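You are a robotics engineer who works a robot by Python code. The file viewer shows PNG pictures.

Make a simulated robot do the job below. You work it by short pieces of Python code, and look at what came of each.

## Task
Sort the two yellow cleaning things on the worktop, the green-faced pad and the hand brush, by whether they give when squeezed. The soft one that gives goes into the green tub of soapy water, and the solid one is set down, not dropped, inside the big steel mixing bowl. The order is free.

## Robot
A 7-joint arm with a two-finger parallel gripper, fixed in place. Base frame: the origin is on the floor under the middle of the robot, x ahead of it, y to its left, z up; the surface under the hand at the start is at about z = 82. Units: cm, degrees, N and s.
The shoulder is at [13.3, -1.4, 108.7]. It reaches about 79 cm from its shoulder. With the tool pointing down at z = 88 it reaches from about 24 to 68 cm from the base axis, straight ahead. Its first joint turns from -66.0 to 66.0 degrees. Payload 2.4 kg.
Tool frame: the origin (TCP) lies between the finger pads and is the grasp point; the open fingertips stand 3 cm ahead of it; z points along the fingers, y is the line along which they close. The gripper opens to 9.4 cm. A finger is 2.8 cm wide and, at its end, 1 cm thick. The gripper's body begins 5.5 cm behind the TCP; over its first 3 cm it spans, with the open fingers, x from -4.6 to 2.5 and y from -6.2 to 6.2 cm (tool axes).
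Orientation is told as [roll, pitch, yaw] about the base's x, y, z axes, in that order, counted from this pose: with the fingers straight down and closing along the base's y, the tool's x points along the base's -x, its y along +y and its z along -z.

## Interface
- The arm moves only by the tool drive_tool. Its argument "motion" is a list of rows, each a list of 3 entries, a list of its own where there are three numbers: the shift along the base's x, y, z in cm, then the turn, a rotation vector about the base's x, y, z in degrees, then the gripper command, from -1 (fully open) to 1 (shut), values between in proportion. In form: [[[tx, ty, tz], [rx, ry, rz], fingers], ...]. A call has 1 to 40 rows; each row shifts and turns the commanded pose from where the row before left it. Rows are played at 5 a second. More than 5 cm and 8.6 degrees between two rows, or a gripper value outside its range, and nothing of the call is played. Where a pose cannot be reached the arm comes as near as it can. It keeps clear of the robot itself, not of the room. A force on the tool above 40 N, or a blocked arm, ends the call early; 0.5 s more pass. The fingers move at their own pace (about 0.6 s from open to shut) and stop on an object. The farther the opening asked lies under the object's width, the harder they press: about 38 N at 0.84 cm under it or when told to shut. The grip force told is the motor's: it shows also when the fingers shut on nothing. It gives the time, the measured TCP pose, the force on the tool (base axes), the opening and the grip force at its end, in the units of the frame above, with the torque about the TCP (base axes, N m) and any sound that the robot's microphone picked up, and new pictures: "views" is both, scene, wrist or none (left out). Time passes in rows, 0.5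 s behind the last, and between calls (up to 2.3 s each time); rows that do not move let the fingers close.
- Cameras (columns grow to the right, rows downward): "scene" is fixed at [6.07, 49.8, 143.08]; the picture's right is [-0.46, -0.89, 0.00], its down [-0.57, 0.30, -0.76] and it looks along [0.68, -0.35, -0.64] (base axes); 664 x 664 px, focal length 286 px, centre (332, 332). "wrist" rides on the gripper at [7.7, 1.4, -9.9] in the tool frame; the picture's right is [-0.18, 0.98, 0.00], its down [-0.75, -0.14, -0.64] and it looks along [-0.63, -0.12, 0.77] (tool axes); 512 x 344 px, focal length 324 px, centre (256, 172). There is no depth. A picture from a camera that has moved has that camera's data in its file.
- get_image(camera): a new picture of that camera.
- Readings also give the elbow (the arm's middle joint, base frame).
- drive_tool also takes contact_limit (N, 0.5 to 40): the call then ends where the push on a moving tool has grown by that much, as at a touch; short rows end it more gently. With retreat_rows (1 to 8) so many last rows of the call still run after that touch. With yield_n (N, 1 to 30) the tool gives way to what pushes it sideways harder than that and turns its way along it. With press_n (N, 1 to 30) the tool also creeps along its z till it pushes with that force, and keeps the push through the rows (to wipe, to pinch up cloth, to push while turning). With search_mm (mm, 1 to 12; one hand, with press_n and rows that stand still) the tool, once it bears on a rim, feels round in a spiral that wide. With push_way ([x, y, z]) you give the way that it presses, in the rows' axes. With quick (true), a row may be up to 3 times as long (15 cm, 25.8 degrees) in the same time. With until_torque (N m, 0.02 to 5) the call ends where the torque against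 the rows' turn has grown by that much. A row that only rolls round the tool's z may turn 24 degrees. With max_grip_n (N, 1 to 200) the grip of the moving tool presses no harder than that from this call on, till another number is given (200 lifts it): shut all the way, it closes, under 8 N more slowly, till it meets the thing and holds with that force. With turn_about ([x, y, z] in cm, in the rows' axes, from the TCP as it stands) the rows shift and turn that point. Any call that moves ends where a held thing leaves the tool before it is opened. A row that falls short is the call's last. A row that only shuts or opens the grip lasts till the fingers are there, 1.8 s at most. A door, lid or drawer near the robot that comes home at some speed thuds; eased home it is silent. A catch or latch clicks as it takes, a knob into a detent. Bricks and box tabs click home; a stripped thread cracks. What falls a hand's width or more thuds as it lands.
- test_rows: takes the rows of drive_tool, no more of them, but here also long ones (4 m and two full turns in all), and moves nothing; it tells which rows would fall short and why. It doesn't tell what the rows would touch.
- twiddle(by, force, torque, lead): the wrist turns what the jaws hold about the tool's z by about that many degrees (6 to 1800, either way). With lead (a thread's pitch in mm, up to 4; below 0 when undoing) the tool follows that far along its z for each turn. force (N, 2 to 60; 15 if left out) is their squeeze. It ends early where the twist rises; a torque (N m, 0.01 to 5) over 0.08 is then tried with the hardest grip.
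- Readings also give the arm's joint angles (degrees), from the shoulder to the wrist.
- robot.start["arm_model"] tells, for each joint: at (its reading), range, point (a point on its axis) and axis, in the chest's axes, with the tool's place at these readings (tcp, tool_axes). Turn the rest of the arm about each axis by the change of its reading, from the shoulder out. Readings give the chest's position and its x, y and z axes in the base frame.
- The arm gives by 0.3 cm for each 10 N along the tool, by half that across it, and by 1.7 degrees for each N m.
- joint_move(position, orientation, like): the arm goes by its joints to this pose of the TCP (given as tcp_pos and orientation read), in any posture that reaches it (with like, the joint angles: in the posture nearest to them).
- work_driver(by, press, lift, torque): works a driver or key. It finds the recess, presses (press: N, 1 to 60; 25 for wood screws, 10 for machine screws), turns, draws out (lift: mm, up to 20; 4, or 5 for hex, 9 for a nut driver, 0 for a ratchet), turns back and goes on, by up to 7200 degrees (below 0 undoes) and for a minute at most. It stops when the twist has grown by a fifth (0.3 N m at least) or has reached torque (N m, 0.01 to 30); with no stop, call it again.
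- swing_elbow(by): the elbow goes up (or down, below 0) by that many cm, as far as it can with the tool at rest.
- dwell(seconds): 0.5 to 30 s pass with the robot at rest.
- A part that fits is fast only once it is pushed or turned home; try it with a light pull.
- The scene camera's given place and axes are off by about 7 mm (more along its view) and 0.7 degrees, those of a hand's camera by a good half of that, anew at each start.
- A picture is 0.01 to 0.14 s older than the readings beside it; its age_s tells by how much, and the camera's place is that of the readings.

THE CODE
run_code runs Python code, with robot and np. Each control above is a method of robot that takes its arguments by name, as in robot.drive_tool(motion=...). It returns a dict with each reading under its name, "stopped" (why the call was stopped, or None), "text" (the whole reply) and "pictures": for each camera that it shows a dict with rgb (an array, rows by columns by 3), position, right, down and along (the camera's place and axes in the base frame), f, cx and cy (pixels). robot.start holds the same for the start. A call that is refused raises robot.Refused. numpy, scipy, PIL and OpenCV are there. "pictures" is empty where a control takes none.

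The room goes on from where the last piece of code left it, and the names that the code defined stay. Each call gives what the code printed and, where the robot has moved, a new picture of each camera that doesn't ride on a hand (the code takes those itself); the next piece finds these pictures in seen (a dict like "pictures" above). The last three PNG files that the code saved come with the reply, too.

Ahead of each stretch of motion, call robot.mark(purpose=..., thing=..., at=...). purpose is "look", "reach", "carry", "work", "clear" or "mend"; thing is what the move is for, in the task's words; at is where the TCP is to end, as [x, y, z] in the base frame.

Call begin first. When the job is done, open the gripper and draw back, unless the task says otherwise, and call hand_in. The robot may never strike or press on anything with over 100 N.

Request:
begin()

```text
The code runs in /workdir/runs/start0.
t: 0.0
tcp_pos: [29.36, 18.16, 119.44]
orientation: [0.1, 0.0, 0.0]
ft_force: [0.0, -0.3, -0.3]
moment: [0.01, -0.03, 0.0]
opening: 9.41
finger_force: 0.0
joint angles: [5.9, -56.5, -8.5, 108.1, 0.0, 80.3, 50.6]
elbow: [12.26, -2.58, 140.94]
chest position: [-0.04, -0.07, 112.05]
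chest axes: [[1.0, 0.0004, 0.0], [-0.0004, 1.0, 0.0], [0.0, 0.0, 1.0]]
at 0 s; pictures: scene
```

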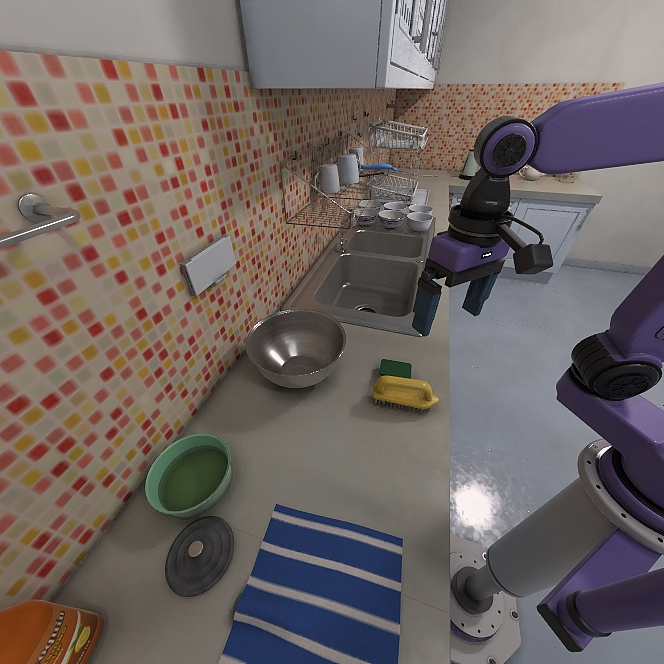

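```python
from PIL import Image
import cv2, json
print({k:(v if k not in('pictures',) else None) for k,v in robot.start.items()})
s=robot.get_image(camera='scene'); w=robot.get_image(camera='wrist')
print(s.keys())
S=s['pictures']['scene']; W=w['pictures']['wrist']
for P in (S,W): print({k:v for k,v in P.items() if k!='rgb'})
def crop(P,box,sc,name):
    im=Image.fromarray(P['rgb']).crop(box); im=im.resize((im.width*sc,im.height*sc),Image.LANCZOS); im.save(name)
crop(S,(340,330,470,440),8,'a.png')
crop(S,(130,290,370,540),4,'b.png')
crop(W,(0,0,512,344),2,'w.png')
```

```text
{'stopped': None, 'text': 't: 0.0\ntcp_pos: [29.36, 18.16, 119.44]\norientation: [0.1, 0.0, 0.0]\nft_force: [0.0, -0.3, -0.3]\nmoment: [0.01, -0.03, 0.0]\nopening: 9.41\nfinger_force: 0.0\njoint angles: [5.9, -56.5, -8.5, 108.1, 0.0, 80.3, 50.6]\nelbow: [12.26, -2.58, 140.94]\nchest position: [-0.04, -0.07, 112.05]\nchest axes: [[1.0, 0.0004, 0.0], [-0.0004, 1.0, 0.0], [0.0, 0.0, 1.0]]', 't': 0.0, 'tcp_pos': [29.36, 18.16, 119.44], 'orientation': [0.1, 0.0, 0.0], 'ft_force': [0.0, -0.3, -0.3], 'moment': [0.01, -0.03, 0.0], 'opening': 9.41, 'finger_force': 0.0, 'joint angles': [5.9, -56.5, -8.5, 108.1, 0.0, 80.3, 50.6], 'elbow': [12.26, -2.58, 140.94], 'chest position': [-0.04, -0.07, 112.05], 'chest axes': [[1.0, 0.0004, 0.0], [-0.0004, 1.0, 0.0], [0.0, 0.0, 1.0]], 'pictures': None, 'arm_model': {'at': [5.92, -56.52, -8.47, 108.15, -0.01, 80.32, 50.58], 'range': [[-64.0, 64.0], [-129.0, 129.0], [-84.0, 118.0], [2.0, 147.0], [-164.0, 164.0], [-115.0, 115.0], [-172.0, 172.0]], 'point': [[0.0, 0.0, -11.3], [13.33, -1.38, -3.3], [13.33, -1.38, 0.0], [12.27, -2.67, 29.19], [17.93, 4.22, 30.36], [29.37, 18.15, 27.29], [29.37, 18.15, 20.99]], 'axis': [[0.0, 0.0, -1.0], [0.0, 0.0, -1.0], [-0.7727, 0.6348,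 0.0], [-0.7727, 0.6348, 0.0], [0.6258, 0.7617, -0.168], [-0.7727, 0.6348, -0.0001], [0.0001, 0.0, -1.0]], 'slides': [False, False, False, False, False, False, False], 'tcp': [29.38, 18.15, 7.49], 'tool_axes': [[-1.0, -0.0004, -0.0001], [-0.0004, 1.0, 0.0], [0.0001, 0.0, -1.0]]}}
dict_keys(['stopped', 'text', 'taken', 'pictures'])
{'position': array([  6.07,  49.8 , 143.08]), 'right': array([-0.4606, -0.8876,  0.    ]), 'down': array([-0.5724,  0.2971, -0.7643]), 'along': array([ 0.6784, -0.352 , -0.6449]), 'f': 285.8, 'cx': 332.0, 'cy': 332.0, 'age_s': 0.019}
{'position': array([ 21.66,  19.56, 129.35]), 'right': array([1.849e-01, 9.827e-01, 3.000e-04]), 'down': array([ 0.7538, -0.142 ,  0.6416]), 'along': array([ 0.6305, -0.1184, -0.7671]), 'f': 323.9, 'cx': 256.0, 'cy': 172.0, 'age_s': 0.041}
at 0 s; pictures: a.png, b.png, w.png
```

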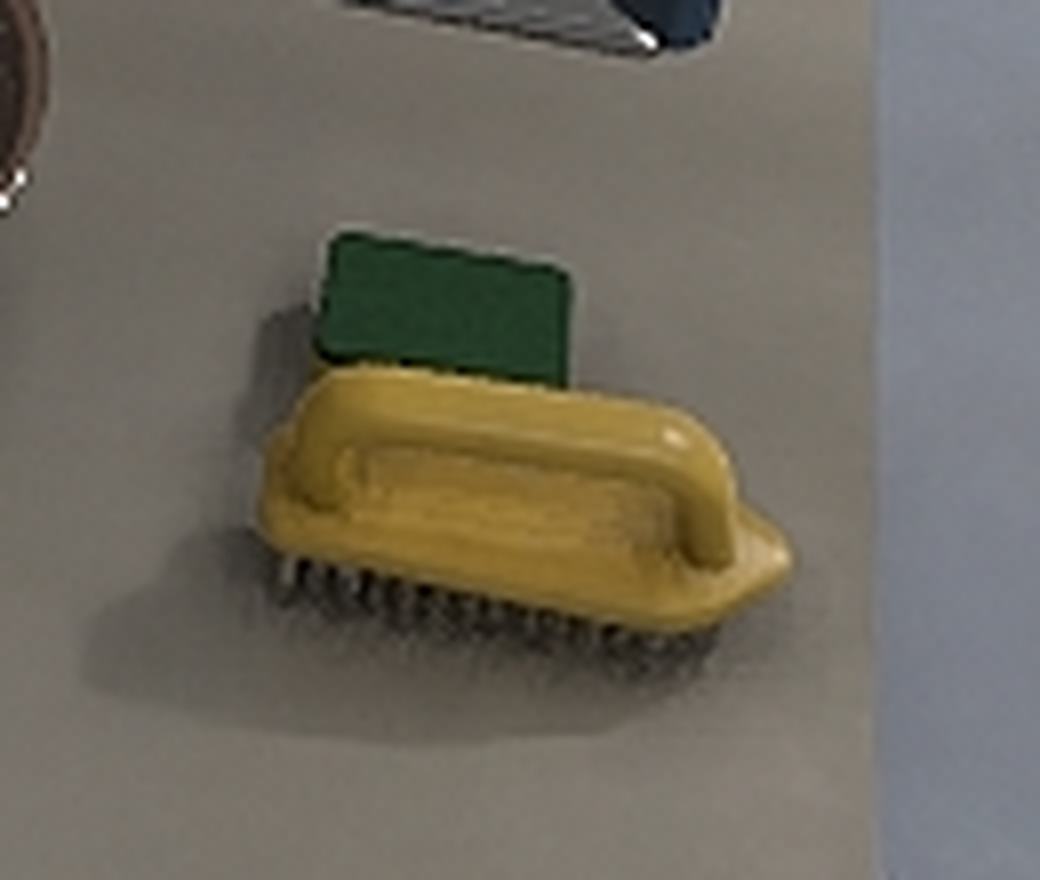

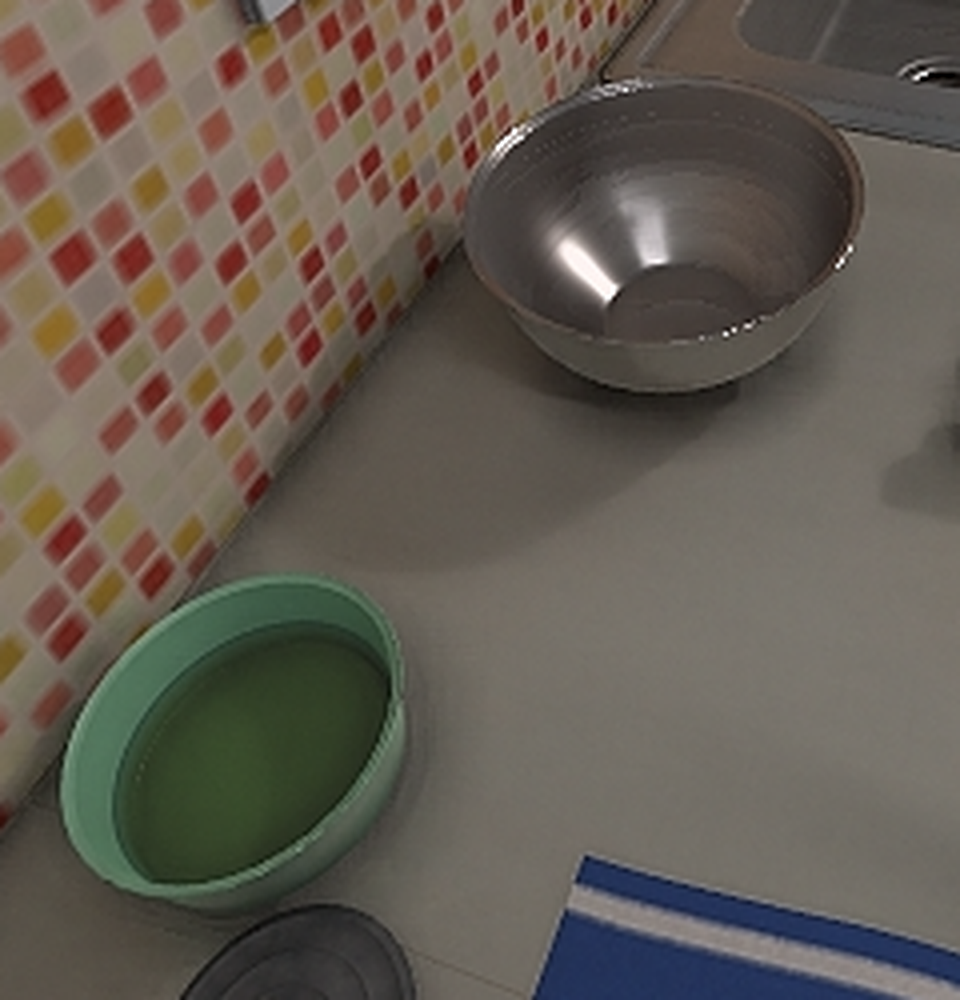

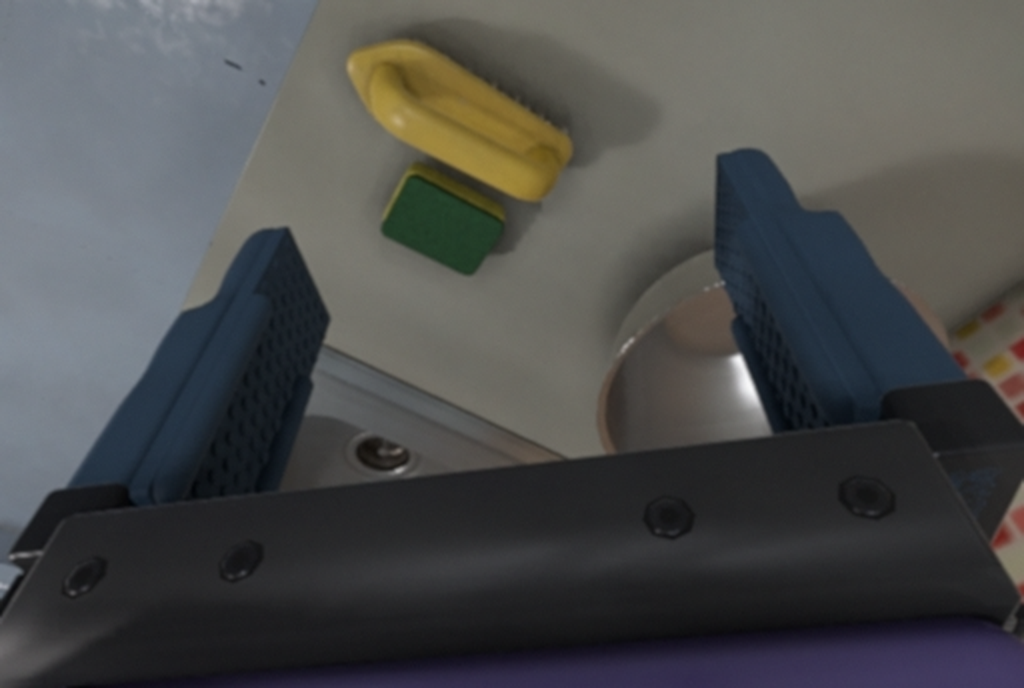

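```python
def ray(P,u,v):
    d=P['along']+P['right']*(u-P['cx'])/P['f']+P['down']*(v-P['cy'])/P['f']
    return np.array(P['position']),d/np.linalg.norm(d)
def onz(P,u,v,z):
    o,d=ray(P,u,v); return o+d*(z-o[2])/d[2]
def tri(*obs):
    A=np.zeros((3,3));b=np.zeros(3);R=[]
    for P,u,v in obs:
        o,d=ray(P,u,v);M=np.eye(3)-np.outer(d,d);A+=M;b+=M@o;R.append((M,o))
    x=np.linalg.solve(A,b); return x.round(2),[round(float(np.linalg.norm(M@(x-o))),2) for M,o in R]
def proj(P,X):
    d=np.array(X)-P['position']; z=d@P['along']
    return np.array([P['cx']+P['f']*(d@P['right'])/z,P['cy']+P['f']*(d@P['down'])/z])
a=lambda u,v:(S,340+u/8,330+v/8)
b=lambda u,v:(S,130+u/4,290+v/4)
ww=lambda u,v:(W,u/2,v/2)
print('pad',tri(a(335,230),ww(472,277)),tri(a(575,268),ww(380,231)),tri(a(312,354),ww(506,222)))
print('brush tip',tri(a(795,560),ww(347,64)))
print('drain',tri((S,367,309),ww(382,455)))
for z in (82,85,86):
    print(z,[onz(*a(*p),z).round(1) for p in [(335,230),(575,268),(312,354),(795,560)]])
    print(z,[onz(*ww(*p),z).round(1) for p in [(472,277),(380,231),(506,222),(410,173),(347,64)]])
print('edge',[onz(S,*p,82).round(1) for p in [(449,340),(450,440),(450,640)]],[onz(*ww(*p),82).round(1) for p in [(320,0),(185,305)]])
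print('wall',[onz(*b(*p),82).round(1) for p in [(0,840),(260,500),(460,250),(650,10)]])
crop(W,(150,0,320,150),6,'w.png')
crop(S,(235,295,365,405),8,'a.png')
crop(S,(135,420,245,530),8,'b.png')
```

```text
pad (array([50.55, 10.74, 84.69]), [0.09, 0.09]) (array([44.73,  4.81, 85.26]), [0.06, 0.06]) (array([46.49, 14.41, 84.01]), [0.03, 0.03])
brush tip (array([32.51,  6.24, 84.39]), [0.25, 0.25])
drain (array([ 91.86, -13.04,  66.84]), [1.0, 1.0])
82 [array([52.5,  9. , 82. ]), array([46.8,  2.3, 82. ]), array([47.8, 13.2, 82. ]), array([33.3,  4.4, 82. ])]
82 [array([52.4, 10.2, 82. ]), array([46.5,  3.7, 82. ]), array([47.6, 14.2, 82. ]), array([42. ,  7.6, 82. ]), array([33.3,  5.6, 82. ])]
85 [array([50.2, 11. , 85. ]), array([44.8,  4.6, 85. ]), array([45.8, 15. , 85. ]), array([32. ,  6.6, 85. ])]
85 [array([50.5, 10.8, 85. ]), array([44.9,  4.7, 85. ]), array([46. , 14.5, 85. ]), array([40.7,  8.4, 85. ]), array([32.6,  6.5, 85. ])]
86 [array([49.4, 11.6, 86. ]), array([44.2,  5.4, 86. ]), array([45.1, 15.6, 86. ]), array([31.6,  7.4, 86. ])]
86 [array([49.8, 11. , 86. ]), array([44.4,  5.1, 86. ]), array([45.4, 14.6, 86. ]), array([40.3,  8.7, 86. ]), array([32.4,  6.8, 86. ])]
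edge [array([ 49.5, -15. ,  82. ]), array([23.9, 10.1, 82. ]), array([ 0.7, 33.2, 82. ])] [array([29.2,  5.3, 82. ]), array([ 50.6, -16. ,  82. ])]
wall [array([43.3, 74.9, 82. ]), array([57.7, 61.1, 82. ]), array([73.9, 44.5, 82. ]), array([99.1, 19.2, 82. ])]
at 0 s; pictures: w.png, a.png, b.png
```

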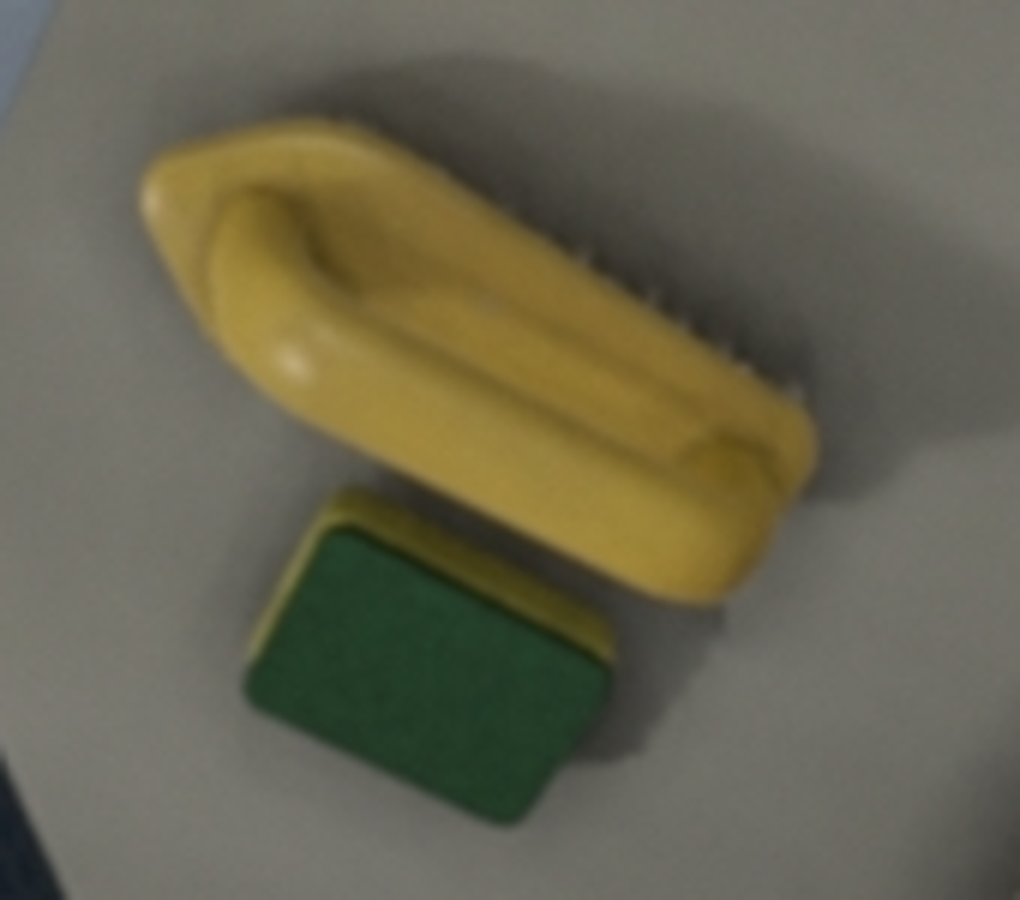

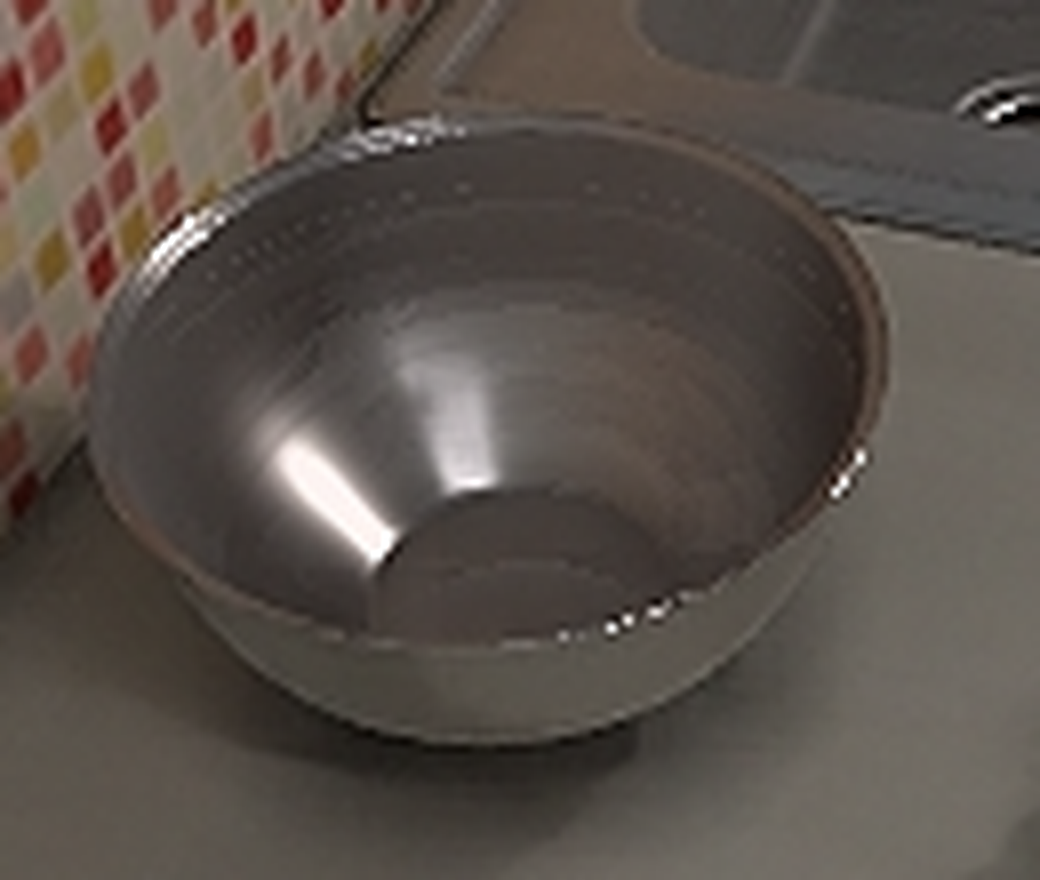

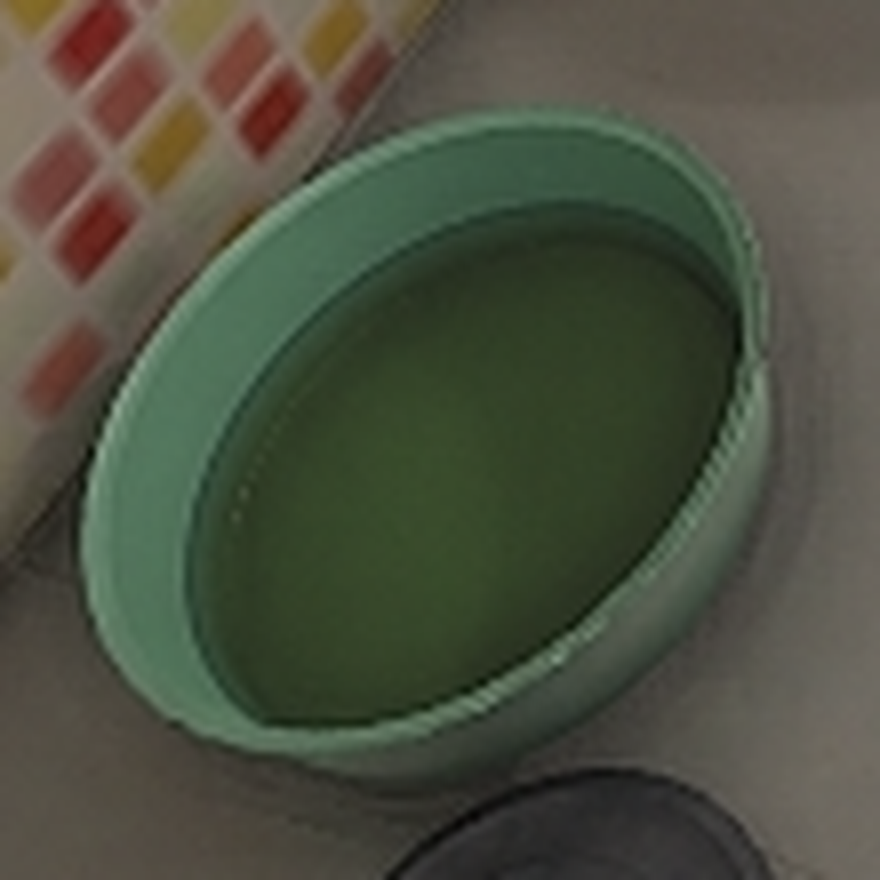

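```python
from scipy.optimize import least_squares
def fitc(obs,z=None,x0=(60,30,92,12)):
    def f(p):
        zz=p[2] if z is None else z
        return [np.hypot(*(onz(P,u,v,zz)[:2]-p[:2]))-p[3] for P,u,v in obs]
    r=least_squares(f,x0); 
    if z is not None: r.x[2]=z
    return r.x.round(2),np.abs(r.fun).max().round(2)
bo=[(S,235+u/8,295+v/8) for u,v in [(88,410),(130,280),(250,175),(400,122),(550,115),(700,140),(820,215),(888,350),(860,480),(760,565),(600,640),(450,655),(300,632),(170,570),(105,490)]]
bw=[ww(*p) for p in [(598,410),(610,370),(650,322),(715,285),(603,445),(945,335)]]
print('bowl',fitc(bo+bw))
for z in (90,92,94,96): print(fitc(bo,z),fitc(bw,z))
bb=[(S,235+u/8,295+v/8) for u,v in [(370,590),(400,535),(470,492),(540,485),(620,510),(665,560)]]
print('bowl bottom',fitc(bb,82.4,(62,30,82,5)))
tb=[(S,135+u/8,420+v/8) for u,v in [(80,540),(110,410),(200,270),(320,175),(450,115),(560,105),(660,135),(740,215),(768,320),(735,460),(660,575),(560,665),(440,730),(320,758),(200,735),(110,650)]]
tw=[(S,135+u/8,420+v/8) for u,v in [(185,570),(210,440),(290,325),(420,240),(560,200),(660,215),(735,275),(205,660),(250,718)]]
tbot=[(S,135+u/8,420+v/8) for u,v in [(215,560),(240,450),(330,330),(450,255),(580,228),(660,245),(730,300)]]
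for z in (86,87,88,89,90): print('tub',fitc(tb,z,(40,60,88,9)))
for z in (83,84,85,86): print('water',fitc(tw,z,(40,60,88,9)))
for z in (82.3,83): print('tbot',fitc(tbot,z,(40,60,88,9)))
w6=lambda u,v:(W,150+u/6,v/6)
print('handle feet',tri(a(708,555),w6(255,215)),tri(a(322,495),w6(735,460)))
print('handle bends',tri(a(680,440),w6(292,352)),tri(a(345,400),w6(690,545)))
for z in (87,88,89,90):
    print(z,[onz(*a(*p),z).round(1) for p in [(390,398),(640,432)]],[onz(*w6(*p),z).round(1) for p in [(370,380),(630,525)]])
print('body',[onz(*w6(*p),84.7).round(1) for p in [(140,195),(310,118),(440,170),(810,410),(815,460)]])
print('body',[onz(*a(*p),84.5).round(1) for p in [(795,560),(680,630),(275,545),(260,510),(270,440)]])
print('pad',[onz(*w6(*p),84.9).round(1) for p in [(332,520),(620,668),(510,835),(238,695)]])
```

```text
bowl (array([59.96, 32.33, 93.85, 12.96]), np.float64(0.63))
(array([64.02, 30.92, 90.  , 14.06]), np.float64(0.27)) (array([64.89, 33.64, 90.  , 14.42]), np.float64(0.06))
(array([61.84, 31.63, 92.  , 13.53]), np.float64(0.26)) (array([62.69, 32.93, 92.  , 13.69]), np.float64(0.05))
(array([59.66, 32.34, 94.  , 13.  ]), np.float64(0.25)) (array([60.5 , 32.21, 94.  , 12.95]), np.float64(0.05))
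(array([57.47, 33.06, 96.  , 12.47]), np.float64(0.24)) (array([58.3 , 31.5 , 96.  , 12.22]), np.float64(0.05))
bowl bottom (array([59.69, 32.34, 82.4 ,  5.32]), np.float64(0.08))
tub (array([41.73, 62.96, 86.  ,  7.86]), np.float64(0.13))
tub (array([41.1 , 62.73, 87.  ,  7.73]), np.float64(0.12))
tub (array([40.48, 62.5 , 88.  ,  7.59]), np.float64(0.12))
tub (array([39.85, 62.27, 89.  ,  7.45]), np.float64(0.12))
tub (array([39.23, 62.04, 90.  ,  7.31]), np.float64(0.12))
water (array([41.62, 62.84, 83.  ,  6.86]), np.float64(0.16))
water (array([41.03, 62.63, 84.  ,  6.75]), np.float64(0.16))
water (array([40.44, 62.41, 85.  ,  6.63]), np.float64(0.16))
water (array([39.85, 62.19, 86.  ,  6.52]), np.float64(0.15))
tbot (array([41.47, 62.83, 82.3 ,  6.52]), np.float64(0.11))
tbot (array([41.06, 62.68, 83.  ,  6.45]), np.float64(0.11))
handle feet (array([33.52,  8.74, 84.82]), [0.06, 0.06]) (array([40.72, 18.29, 85.37]), [0.17, 0.17])
handle bends (array([35.09,  9.71, 89.21]), [0.09, 0.09]) (array([41.49, 17.11, 88.23]), [0.03, 0.03])
87 [array([41.7, 15.1, 87. ]), array([37. ,  8.9, 87. ])] [array([36.8, 10.7, 87. ]), array([41.3, 15.7, 87. ])]
88 [array([41.1, 15.7, 88. ]), array([36.5,  9.7, 88. ])] [array([36.5, 10.9, 88. ]), array([40.8, 15.8, 88. ])]
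89 [array([40.5, 16.3, 89. ]), array([35.9, 10.4, 89. ])] [array([36.1, 11.1, 89. ]), array([40.4, 15.9, 89. ])]
90 [array([39.8, 16.9, 90. ]), array([35.3, 11.1, 90. ])] [array([35.8, 11.3, 90. ]), array([39.9, 16. , 90. ])]
body [array([32.7,  6.4, 84.7]), array([31.9, 10.5, 84.7]), array([33.4, 13. , 84.7]), array([40.3, 20.3, 84.7]), array([41.5, 20.2, 84.7])]
body [array([32.2,  6.2, 84.5]), array([31.9, 11.1, 84.5]), array([40.1, 20.2, 84.5]), array([41.5, 19.9, 84.5]), array([43.7, 18. , 84.5])]
pad [array([40.8,  8.4, 84.9]), array([46.1, 14.6, 84.9]), array([50.6, 10.6, 84.9]), array([45. ,  4.6, 84.9])]
at 0 s; pictures: none, as the robot has not moved
```

```python
from scipy.spatial.transform import Rotation as Rot
def RR(o): return Rot.from_euler('xyz',o,degrees=True)
def longrows(p0,o0,wps):
    rows=[];p=np.array(p0,float);R=RR(o0)
    for q,o,g in wps:
        R2=RR(o); rows.append([(np.array(q)-p).tolist(),(R2*R.inv()).as_rotvec(degrees=True).tolist(),g]); p=np.array(q,float);R=R2
    return rows
p0=robot.start['tcp_pos'];o0=robot.start['orientation']
for pit in (0,-8,-15):
    r=robot.test_rows(motion=longrows(p0,o0,[((38,13.3,100),(0,pit,50),0),((38,13.3,89),(0,pit,50),0),((38,13.3,105),(0,pit,50),0),((60,32.3,105),(0,pit,35),0),((60,32.3,90),(0,pit,35),0)]))
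    print(pit,r['text'])
for pit in (-10,-20,-25,-30):
    r=robot.test_rows(motion=longrows(p0,o0,[((45.6,9.5,100),(0,pit,48),0),((45.6,9.5,85.5),(0,pit,48),0),((45.6,9.5,97),(0,pit,48),0),((40.7,62.6,97),(0,pit,55),0),((40.7,62.6,86),(0,pit,55),0)]))
    print(pit,r['text'])
def onwall(P,u,v):
    o,d=ray(P,u,v); n=np.array([1,1,0.]); return (o+d*(118.5-o@n)/(d@n)).round(1)
print([onwall(S,*p) for p in [(182,265),(230,235),(195,297),(30,207),(250,88),(285,222)]])
tout=[(S,135+u/8,420+v/8) for u,v in [(330,778),(400,788),(480,770),(560,730),(640,675),(700,615),(745,530),(770,450)]]
print(fitc(tout,82,(40,60,88,7)),fitc(tout,82.6,(40,60,88,7)))
```

```text
0 every row is in reach
-8 every row is in reach
-15 every row is in reach
-10 would fall short: row 4, 5 (row 4: the arm can't take that pose from this posture; short by 2.3 cm and 0.0 degrees; no clear posture reaches the last pose from here; it does with the tool turned by [15.0, 2.0, 2.0] degrees about the base axes)
-20 every row is in reach
-25 every row is in reach
-30 every row is in reach
[array([ 66.2,  52.3, 116.5]), array([ 78.2,  40.3, 116.3]), array([ 66.4,  52.1, 108.8]), array([ 53.4,  65.1, 132.7]), array([ 91.9,  26.6, 143.6]), array([ 99.4,  19.1, 109.5])]
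(array([41.38, 62.81, 82.  ,  6.96]), np.float64(0.1)) (array([41.04, 62.68, 82.6 ,  6.89]), np.float64(0.1))
at 0 s; pictures: scene
```

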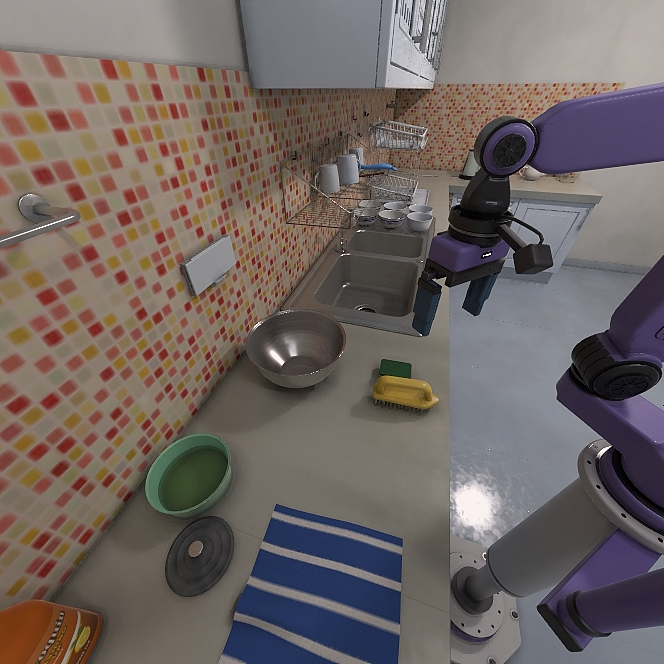

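```python
from scipy.interpolate import PchipInterpolator, CubicSpline
cur={'p':np.array(p0,float),'o':np.array(o0,float),'g':-1.0}
def G(w): return float(np.clip(1-2*w/9.4,-1,1))
def plan(wps,v=3.0,w=6.5,minrows=3,start=None):
    # smooth path through the waypoints (pos, euler, grip), eased at both ends
    c=start or cur
    K=np.array([np.r_[c['p'],c['o'],c['g']]]+[np.r_[p,o,g] for p,o,g in wps],float)
    seg=np.maximum(np.maximum(np.linalg.norm(np.diff(K[:,:3],axis=0),axis=1)/v,np.linalg.norm(np.diff(K[:,3:6],axis=0),axis=1)/w),1e-3)
    T=np.r_[0,np.cumsum(seg)]
    f=PchipInterpolator(T,K)
    tt=np.linspace(0,T[-1],600);Q=f(tt)
    ds=np.maximum(np.maximum(np.linalg.norm(np.diff(Q[:,:3],axis=0),axis=1)/v,np.linalg.norm(np.diff(Q[:,3:6],axis=0),axis=1)/w),1e-9)
    s=np.r_[0,np.cumsum(ds)]
    n=max(minrows,int(np.ceil(s[-1]+2)))
    prof=np.minimum(1,np.minimum(np.arange(n)+.7,np.arange(n)[::-1]+.7)/2.5)
    u=np.r_[0,np.cumsum(prof)]/prof.sum()*s[-1]
    Z=f(np.interp(u,s,tt));rows=[]
    for i in range(n):
        rows.append([(Z[i+1,:3]-Z[i,:3]).round(4).tolist(),(RR(Z[i+1,3:6])*RR(Z[i,3:6]).inv()).as_rotvec(degrees=True).round(4).tolist(),float(np.clip(Z[i+1,6],-1,1))])
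    return rows
def show(r): print({k:r.get(k) for k in ('t','stopped','tcp_pos','orientation','ft_force','moment','opening','finger_force','joint angles','elbow')}); 
def go(wps,v=3.0,w=6.5,minrows=3,**kw):
    rows=plan(wps,v,w,minrows)
    r=robot.drive_tool(motion=rows,**kw); print(r['text'])
    if r['stopped']: cur.update(p=np.array(r['tcp_pos']),o=np.array(r['orientation']),g=wps[-1][2])
    else: cur.update(p=np.array(wps[-1][0],float),o=np.array(wps[-1][1],float),g=wps[-1][2])
    return r
robot.mark(purpose='reach',thing='hand brush',at=[38.0,13.3,89.0])
r=go([((37.6,12.9,97.5),(0,-5,50),G(5.5))],views='both')
W1=r['pictures']['wrist'];S1=r['pictures']['scene']
crop(W1,(0,0,512,344),2,'w.png')
```

```text
t: 3.0
tcp_pos: [37.81, 12.86, 97.49]
orientation: [0.2, -5.0, 50.2]
ft_force: [-0.8, 0.0, -0.1]
moment: [-0.01, 0.01, 0.01]
opening: 5.92
finger_force: 0.0
joint angles: [22.0, -56.3, 20.4, 127.0, 3.1, 27.8, -18.6]
elbow: [22.97, 2.12, 138.61]
joints allow a turn about the tool's z of: [210.0, -150.0]
chest position: [-0.04, -0.07, 112.05]
chest axes: [[1.0, 0.0, 0.0], [0.0, 1.0, 0.0], [0.0, 0.0, 1.0]]
at 3 s; pictures: scene, w.png
```

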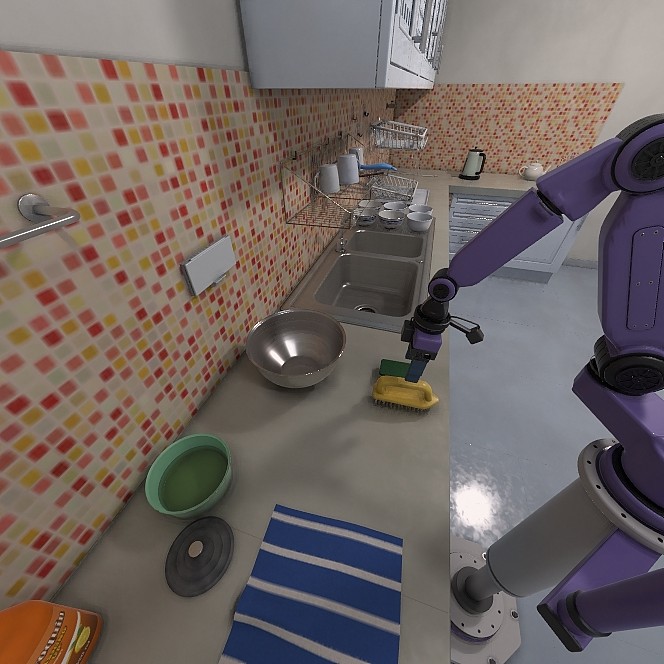

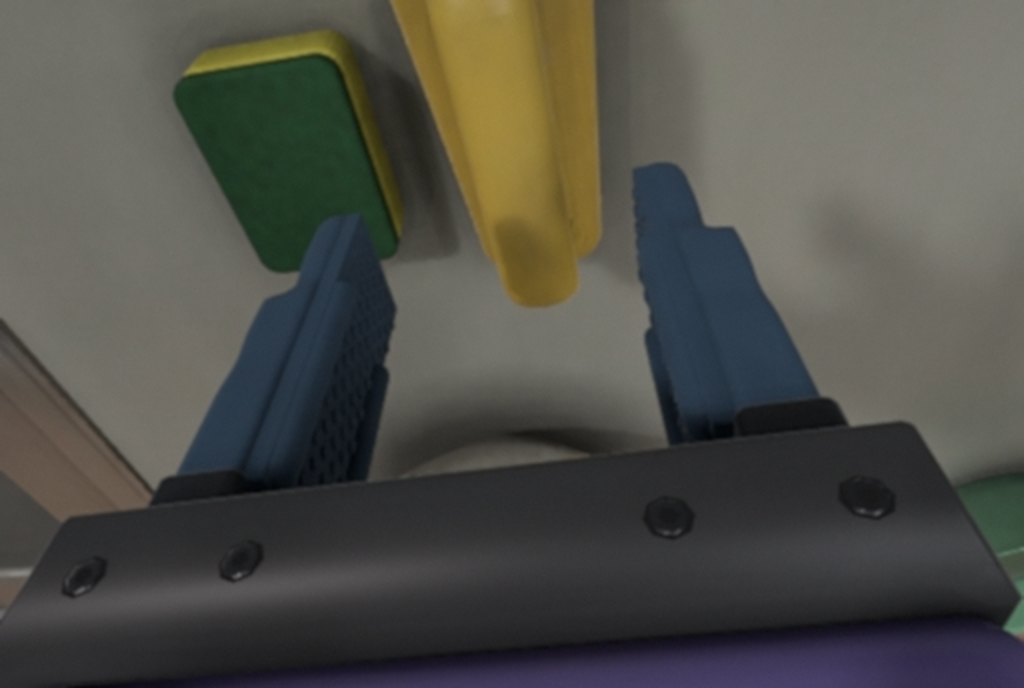

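```python
W1=robot.get_image(camera='wrist')['pictures']['wrist']
w1=lambda u,v:(W1,u/2,v/2)
for z in (88,88.5,89):
    L=[onz(*w1(*p),z) for p in [(428,10),(462,130),(490,230)]];Rr=[onz(*w1(*p),z) for p in [(535,10),(553,130),(568,220)]]
    print(z,[((l+r_)/2).round(2) for l,r_ in zip(L,Rr)],np.linalg.norm(L[1]-Rr[1]))
print('body',[onz(*w1(*p),84.6).round(2) for p in [(391,0),(480,240),(594,0),(600,235)]])
print('pad',tri(w1(168,80),w6(238,695)),tri(w1(335,50),w6(332,520)),tri(w1(272,275),w6(510,835)),tri(w1(402,252),w6(620,668)))
print('pad',[onz(*w1(*p),84.9).round(2) for p in [(168,80),(335,50),(272,275),(402,252)]])
print('pad base',[onz(*w1(*p),82).round(2) for p in [(210,48),(340,28)]])
crop(W1,(0,0,512,344),2,'w.png')
```

```text
88 [array([36.08, 10.62, 88.  ]), array([38.3 , 13.35, 88.  ]), array([40.53, 16.14, 88.  ])] 2.7991871707600513
88.5 [array([35.95, 10.53, 88.5 ]), array([38.11, 13.19, 88.5 ]), array([40.28, 15.9 , 88.5 ])] 2.7245819689807305
89 [array([35.82, 10.44, 89.  ]), array([37.92, 13.02, 89.  ]), array([40.03, 15.66, 89.  ])] 2.64997676720141
body [array([38.55,  8.86, 84.6 ]), array([44.06, 16.66, 84.6 ]), array([34.48, 13.81, 84.6 ]), array([40.74, 20.37, 84.6 ])]
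pad (array([45.37,  4.43, 84.56]), [0.15, 0.15]) (array([41.1 ,  8.26, 84.32]), [0.05, 0.05]) (array([50.31, 10.68, 85.48]), [0.07, 0.07]) (array([46.39, 14.48, 84.67]), [0.15, 0.15])
pad [array([45.3,  4.4, 84.9]), array([40.89,  8.24, 84.9 ]), array([50.92, 10.74, 84.9 ]), array([46.41, 14.38, 84.9 ])]
pad base [array([45.02,  4.79, 82.  ]), array([41.38,  8.13, 82.  ])]
at 3 s; pictures: w.png
```

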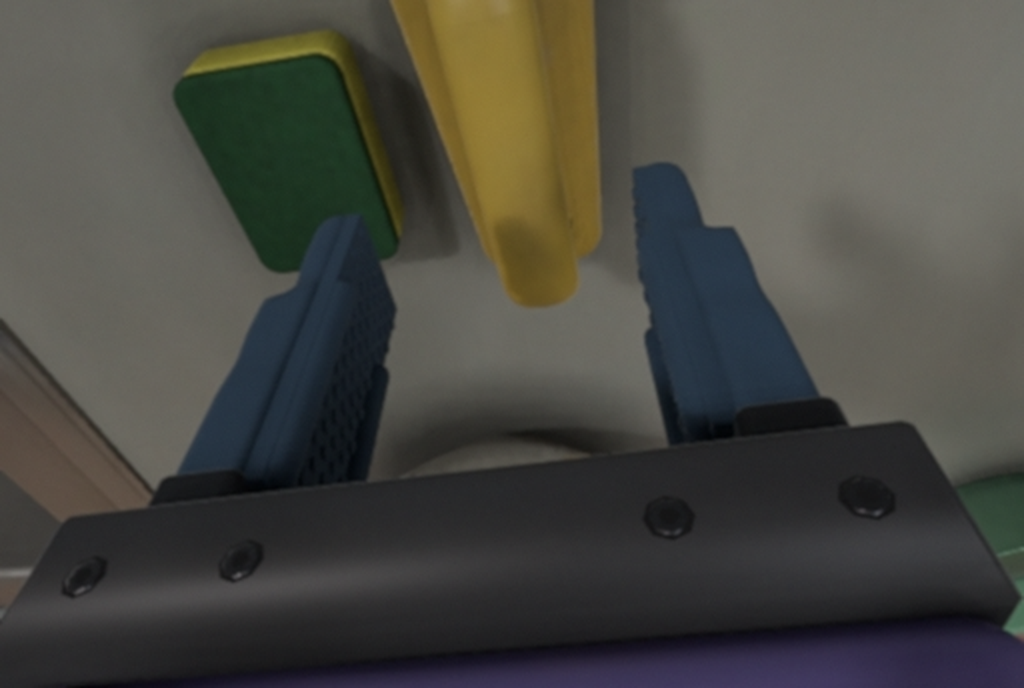

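```python
r=go([((38.0,13.15,89.0),(0,-5,51),G(5.0))],v=2.5)
if not r['stopped']:
    robot.mark(purpose='work',thing='hand brush (squeeze to feel if it gives)',at=[38.0,13.15,89.0])
    Z=[[0,0,0],[0,0,0],1.0]
    r=robot.drive_tool(motion=[Z],max_grip_n=8); show(r)
    r=robot.drive_tool(motion=[Z],max_grip_n=35,views='wrist'); show(r)
    cur['g']=1.0
    crop(r['pictures']['wrist'],(0,0,512,344),2,'w.png')
```

```text
t: 4.7
tcp_pos: [37.94, 12.98, 89.15]
orientation: [0.1, -5.0, 50.7]
ft_force: [0.1, 0.5, -0.7]
moment: [0.0, 0.0, -0.01]
opening: 5.11
finger_force: 0.0
joint angles: [22.4, -56.8, 36.5, 126.7, 7.0, 12.1, -23.2]
elbow: [28.41, 5.83, 133.9]
joints allow a turn about the tool's z of: [240.0, -150.0]
chest position: [-0.04, -0.07, 112.05]
chest axes: [[1.0, 0.0, 0.0], [0.0, 1.0, 0.0], [0.0, 0.0, 1.0]]
{'t': 6.6, 'stopped': None, 'tcp_pos': [37.96, 13.0, 89.16], 'orientation': [0.0, -5.0, 51.2], 'ft_force': [0.9, -0.5, -0.5], 'moment': [-0.06, 0.01, -0.01], 'opening': 3.06, 'finger_force': 5.4, 'joint angles': [22.5, -56.8, 36.5, 126.6, 6.9, 12.1, -23.6], 'elbow': [28.41, 5.83, 133.9]}
{'t': 7.4, 'stopped': None, 'tcp_pos': [37.96, 13.0, 89.16], 'orientation': [-0.1, -5.0, 51.2], 'ft_force': [0.1, -0.6, 0.0], 'moment': [-0.02, -0.03, 0.0], 'opening': 2.97, 'finger_force': 37.5, 'joint angles': [22.4, -56.8, 36.5, 126.7, 6.7, 12.0, -23.3], 'elbow': [28.32, 6.02, 133.77]}
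at 7 s; pictures: scene, w.png
```

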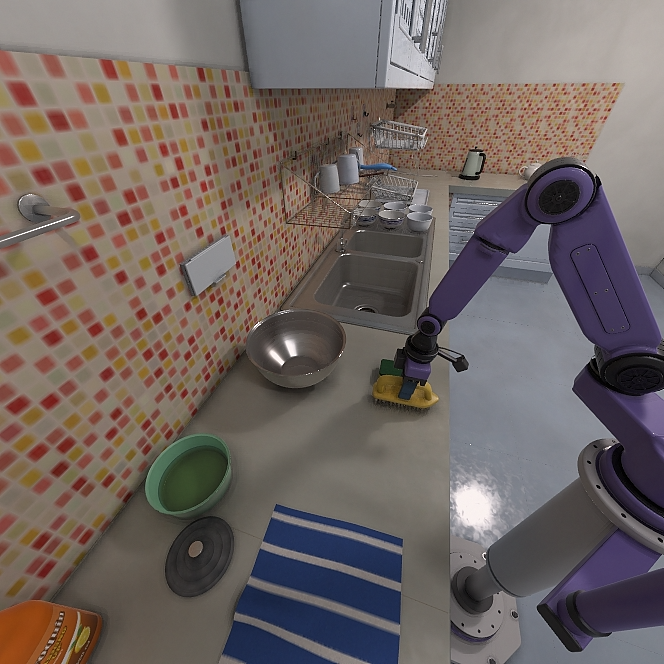

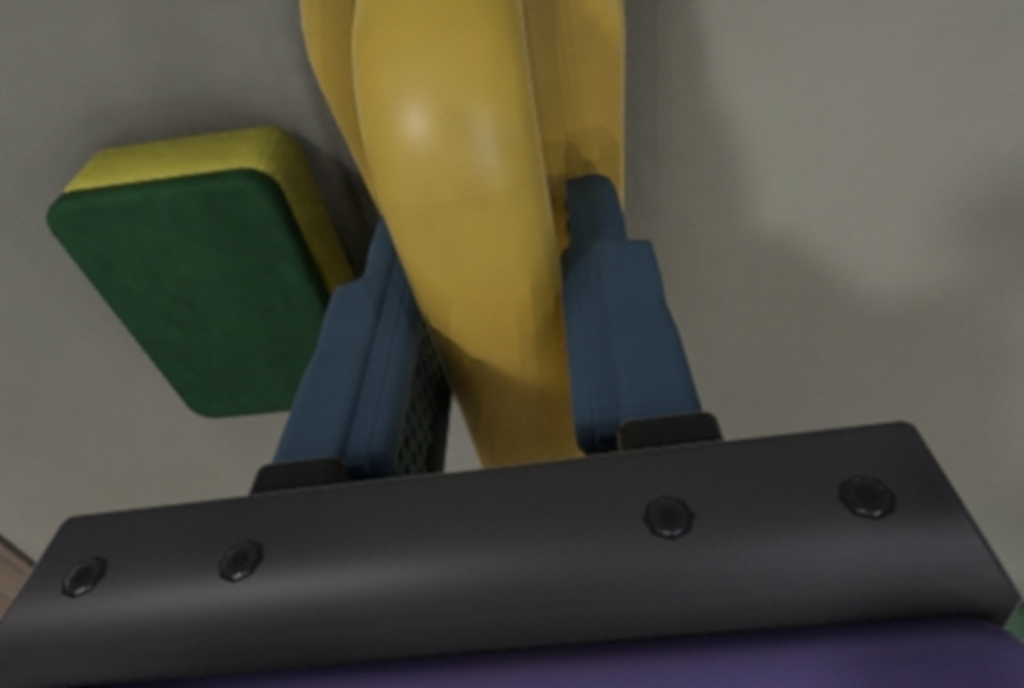

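```python
W2=r['pictures']['wrist']
wps=[((38.5,13.6,97),(0,-5,51),1),((45.5,19.7,104),(0,-5,48),1),((59.8,32.1,103.5),(0,-5,42),1)]
rows=plan(wps); print(len(rows),robot.test_rows(motion=rows+[[[0,0,-14],[0,0,0],1]])['text'])
robot.mark(purpose='carry',thing='hand brush into the steel mixing bowl',at=[59.8,32.1,90.5])
r=go(wps,views='both')
W3=robot.get_image(camera='wrist')['pictures']['wrist'];S3=r['pictures']['scene']
crop(W3,(0,0,512,344),2,'w.png');crop(S3,(220,230,400,410),5,'a.png')
```

```text
16 every row is in reach
t: 11.3
tcp_pos: [59.92, 32.07, 103.49]
orientation: [-0.3, -4.9, 41.9]
ft_force: [0.3, 0.7, -2.0]
moment: [0.02, 0.01, 0.03]
opening: 2.97
finger_force: 37.1
joint angles: [-12.0, -19.9, 60.4, 37.0, 0.6, 77.8, -10.0]
elbow: [35.63, 16.98, 124.1]
joints allow a turn about the tool's z of: [190.0, -160.0]
chest position: [-0.04, -0.07, 112.05]
chest axes: [[1.0, 0.0, 0.0], [0.0, 1.0, 0.0], [0.0, 0.0, 1.0]]
at 11 s; pictures: scene, w.png, a.png
```

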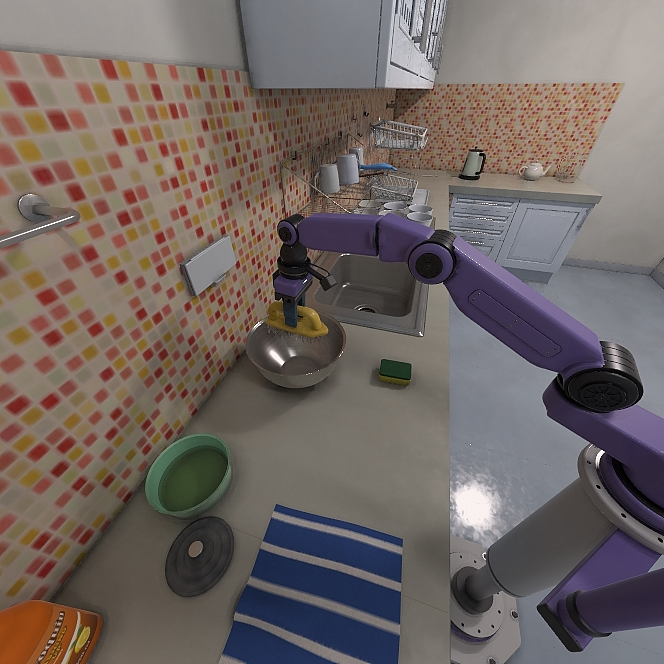

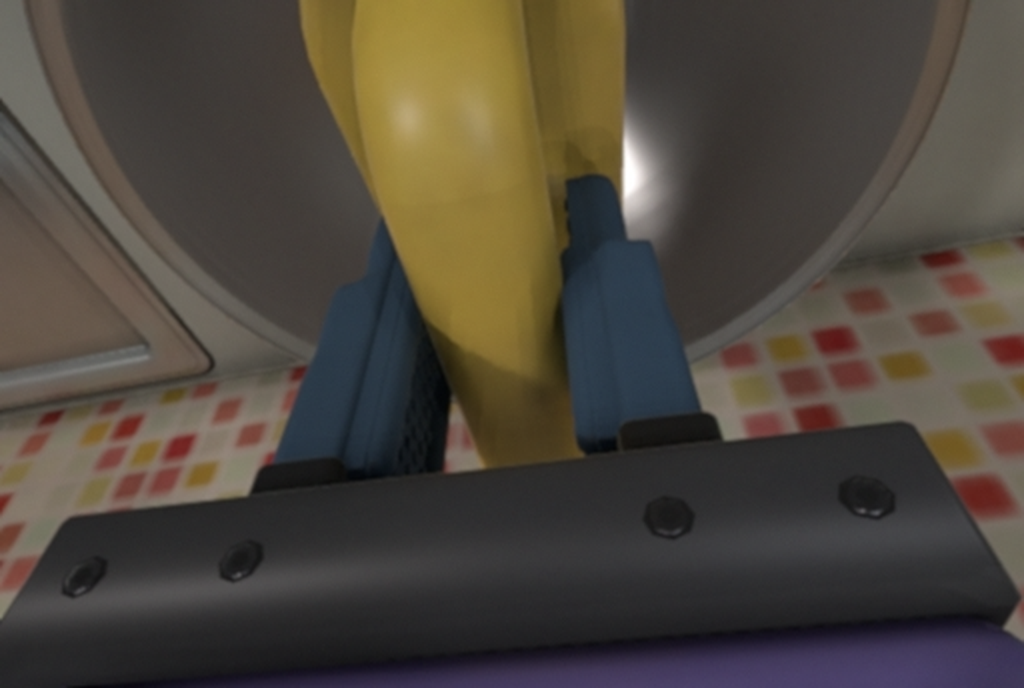

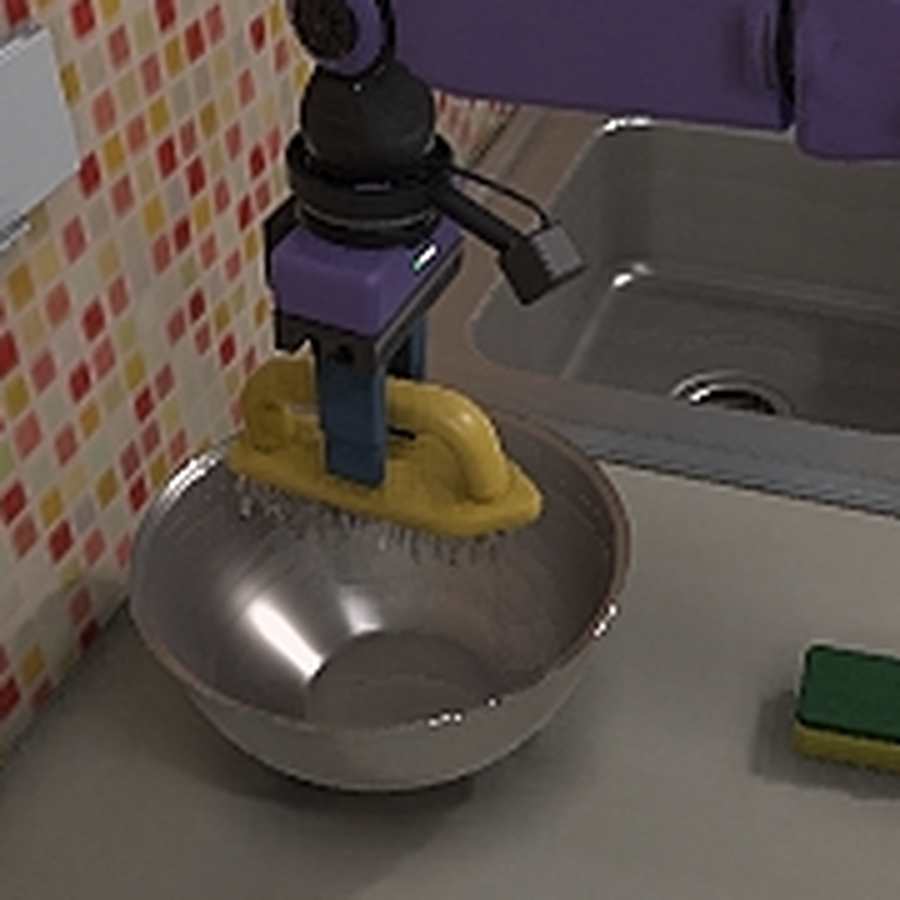

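```python
b3=[(W3,u/2,v/2) for u,v in [(28,0),(45,80),(85,175),(140,250),(210,305),(300,357),(700,360),(780,310),(850,250),(915,150),(950,75),(972,0)]]
print(fitc(b3+bw),fitc(b3+bw+bo),fitc(b3,93.8))
print(tri((S3,220+542/5,230+500/5),(S3,220+542/5,230+500/5+1e-3)) if 0 else '')
for nm,p in [('tip',(542,500)),('rear near',(228,462)),('bristle rear',(245,520)),('bristle front',(490,562))]:
    z=99.0 if 'bristle' not in nm else 96.4
    X=onz(S3,220+p[0]/5,230+p[1]/5,z)-np.array([59.92,32.07,103.49]); c,s_=np.cos(np.radians(42)),np.sin(np.radians(42))
    print(nm,round(X[0]*c+X[1]*s_,1),round(-X[0]*s_+X[1]*c,1))
```

```text
(array([60.52, 32.26, 94.14, 13.05]), np.float64(0.3)) (array([60.3 , 32.3 , 93.79, 13.15]), np.float64(0.71)) (array([60.71, 32.38, 93.8 , 13.28]), np.float64(0.3))

tip -8.7 -0.1
rear near 7.0 2.6
bristle rear 5.8 3.7
bristle front -6.9 2.3
at 11 s; pictures: none, as the robot has not moved
```

```python
robot.mark(purpose='carry',thing='hand brush, set down inside the steel mixing bowl',at=[60.4,32.4,90.5])
r=go([((60.4,32.4,94.0),(0,-5,42),1)],v=2.5)
if not r['stopped']:
    r=robot.drive_tool(motion=[[[0,0,-0.4],[0,0,0],1]]*13,contact_limit=3,views='both'); print(r['text'])
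    cur.update(p=np.array(r['tcp_pos']),o=np.array(r['orientation']))
    crop(r['pictures']['wrist'],(0,0,512,344),2,'w.png');crop(r['pictures']['scene'],(220,250,380,410),6,'a.png')
```

```text
t: 12.8
tcp_pos: [60.35, 32.5, 94.02]
orientation: [-0.2, -4.8, 41.9]
ft_force: [0.6, 0.9, -0.7]
moment: [-0.03, -0.03, 0.0]
opening: 2.97
finger_force: 36.9
joint angles: [-8.7, -23.9, 69.1, 39.8, 0.6, 66.2, -9.5]
elbow: [37.0, 17.04, 119.97]
joints allow a turn about the tool's z of: [190.0, -160.0]
chest position: [-0.04, -0.07, 112.05]
chest axes: [[1.0, 0.0, 0.0], [0.0, 1.0, 0.0], [0.0, 0.0, 1.0]]
t: 14.8
tcp_pos: [60.41, 32.45, 91.95]
orientation: [-0.3, -4.6, 41.9]
ft_force: [0.6, -0.1, -1.1]
moment: [0.01, 0.04, 0.03]
opening: 2.97
finger_force: 36.8
joint angles: [-8.7, -23.9, 71.0, 40.2, 0.6, 64.0, -9.5]
elbow: [37.14, 17.14, 119.0]
joints allow a turn about the tool's z of: [190.0, -160.0]
chest position: [-0.04, -0.07, 112.05]
chest axes: [[1.0, 0.0, 0.0], [0.0, 1.0, 0.0], [0.0, 0.0, 1.0]]
stopped in row 7: the force on the tool changed by as much as was asked; the commanded pose now lies on the row's line, as far along as the tool got
at 15 s; pictures: scene, w.png, a.png
```

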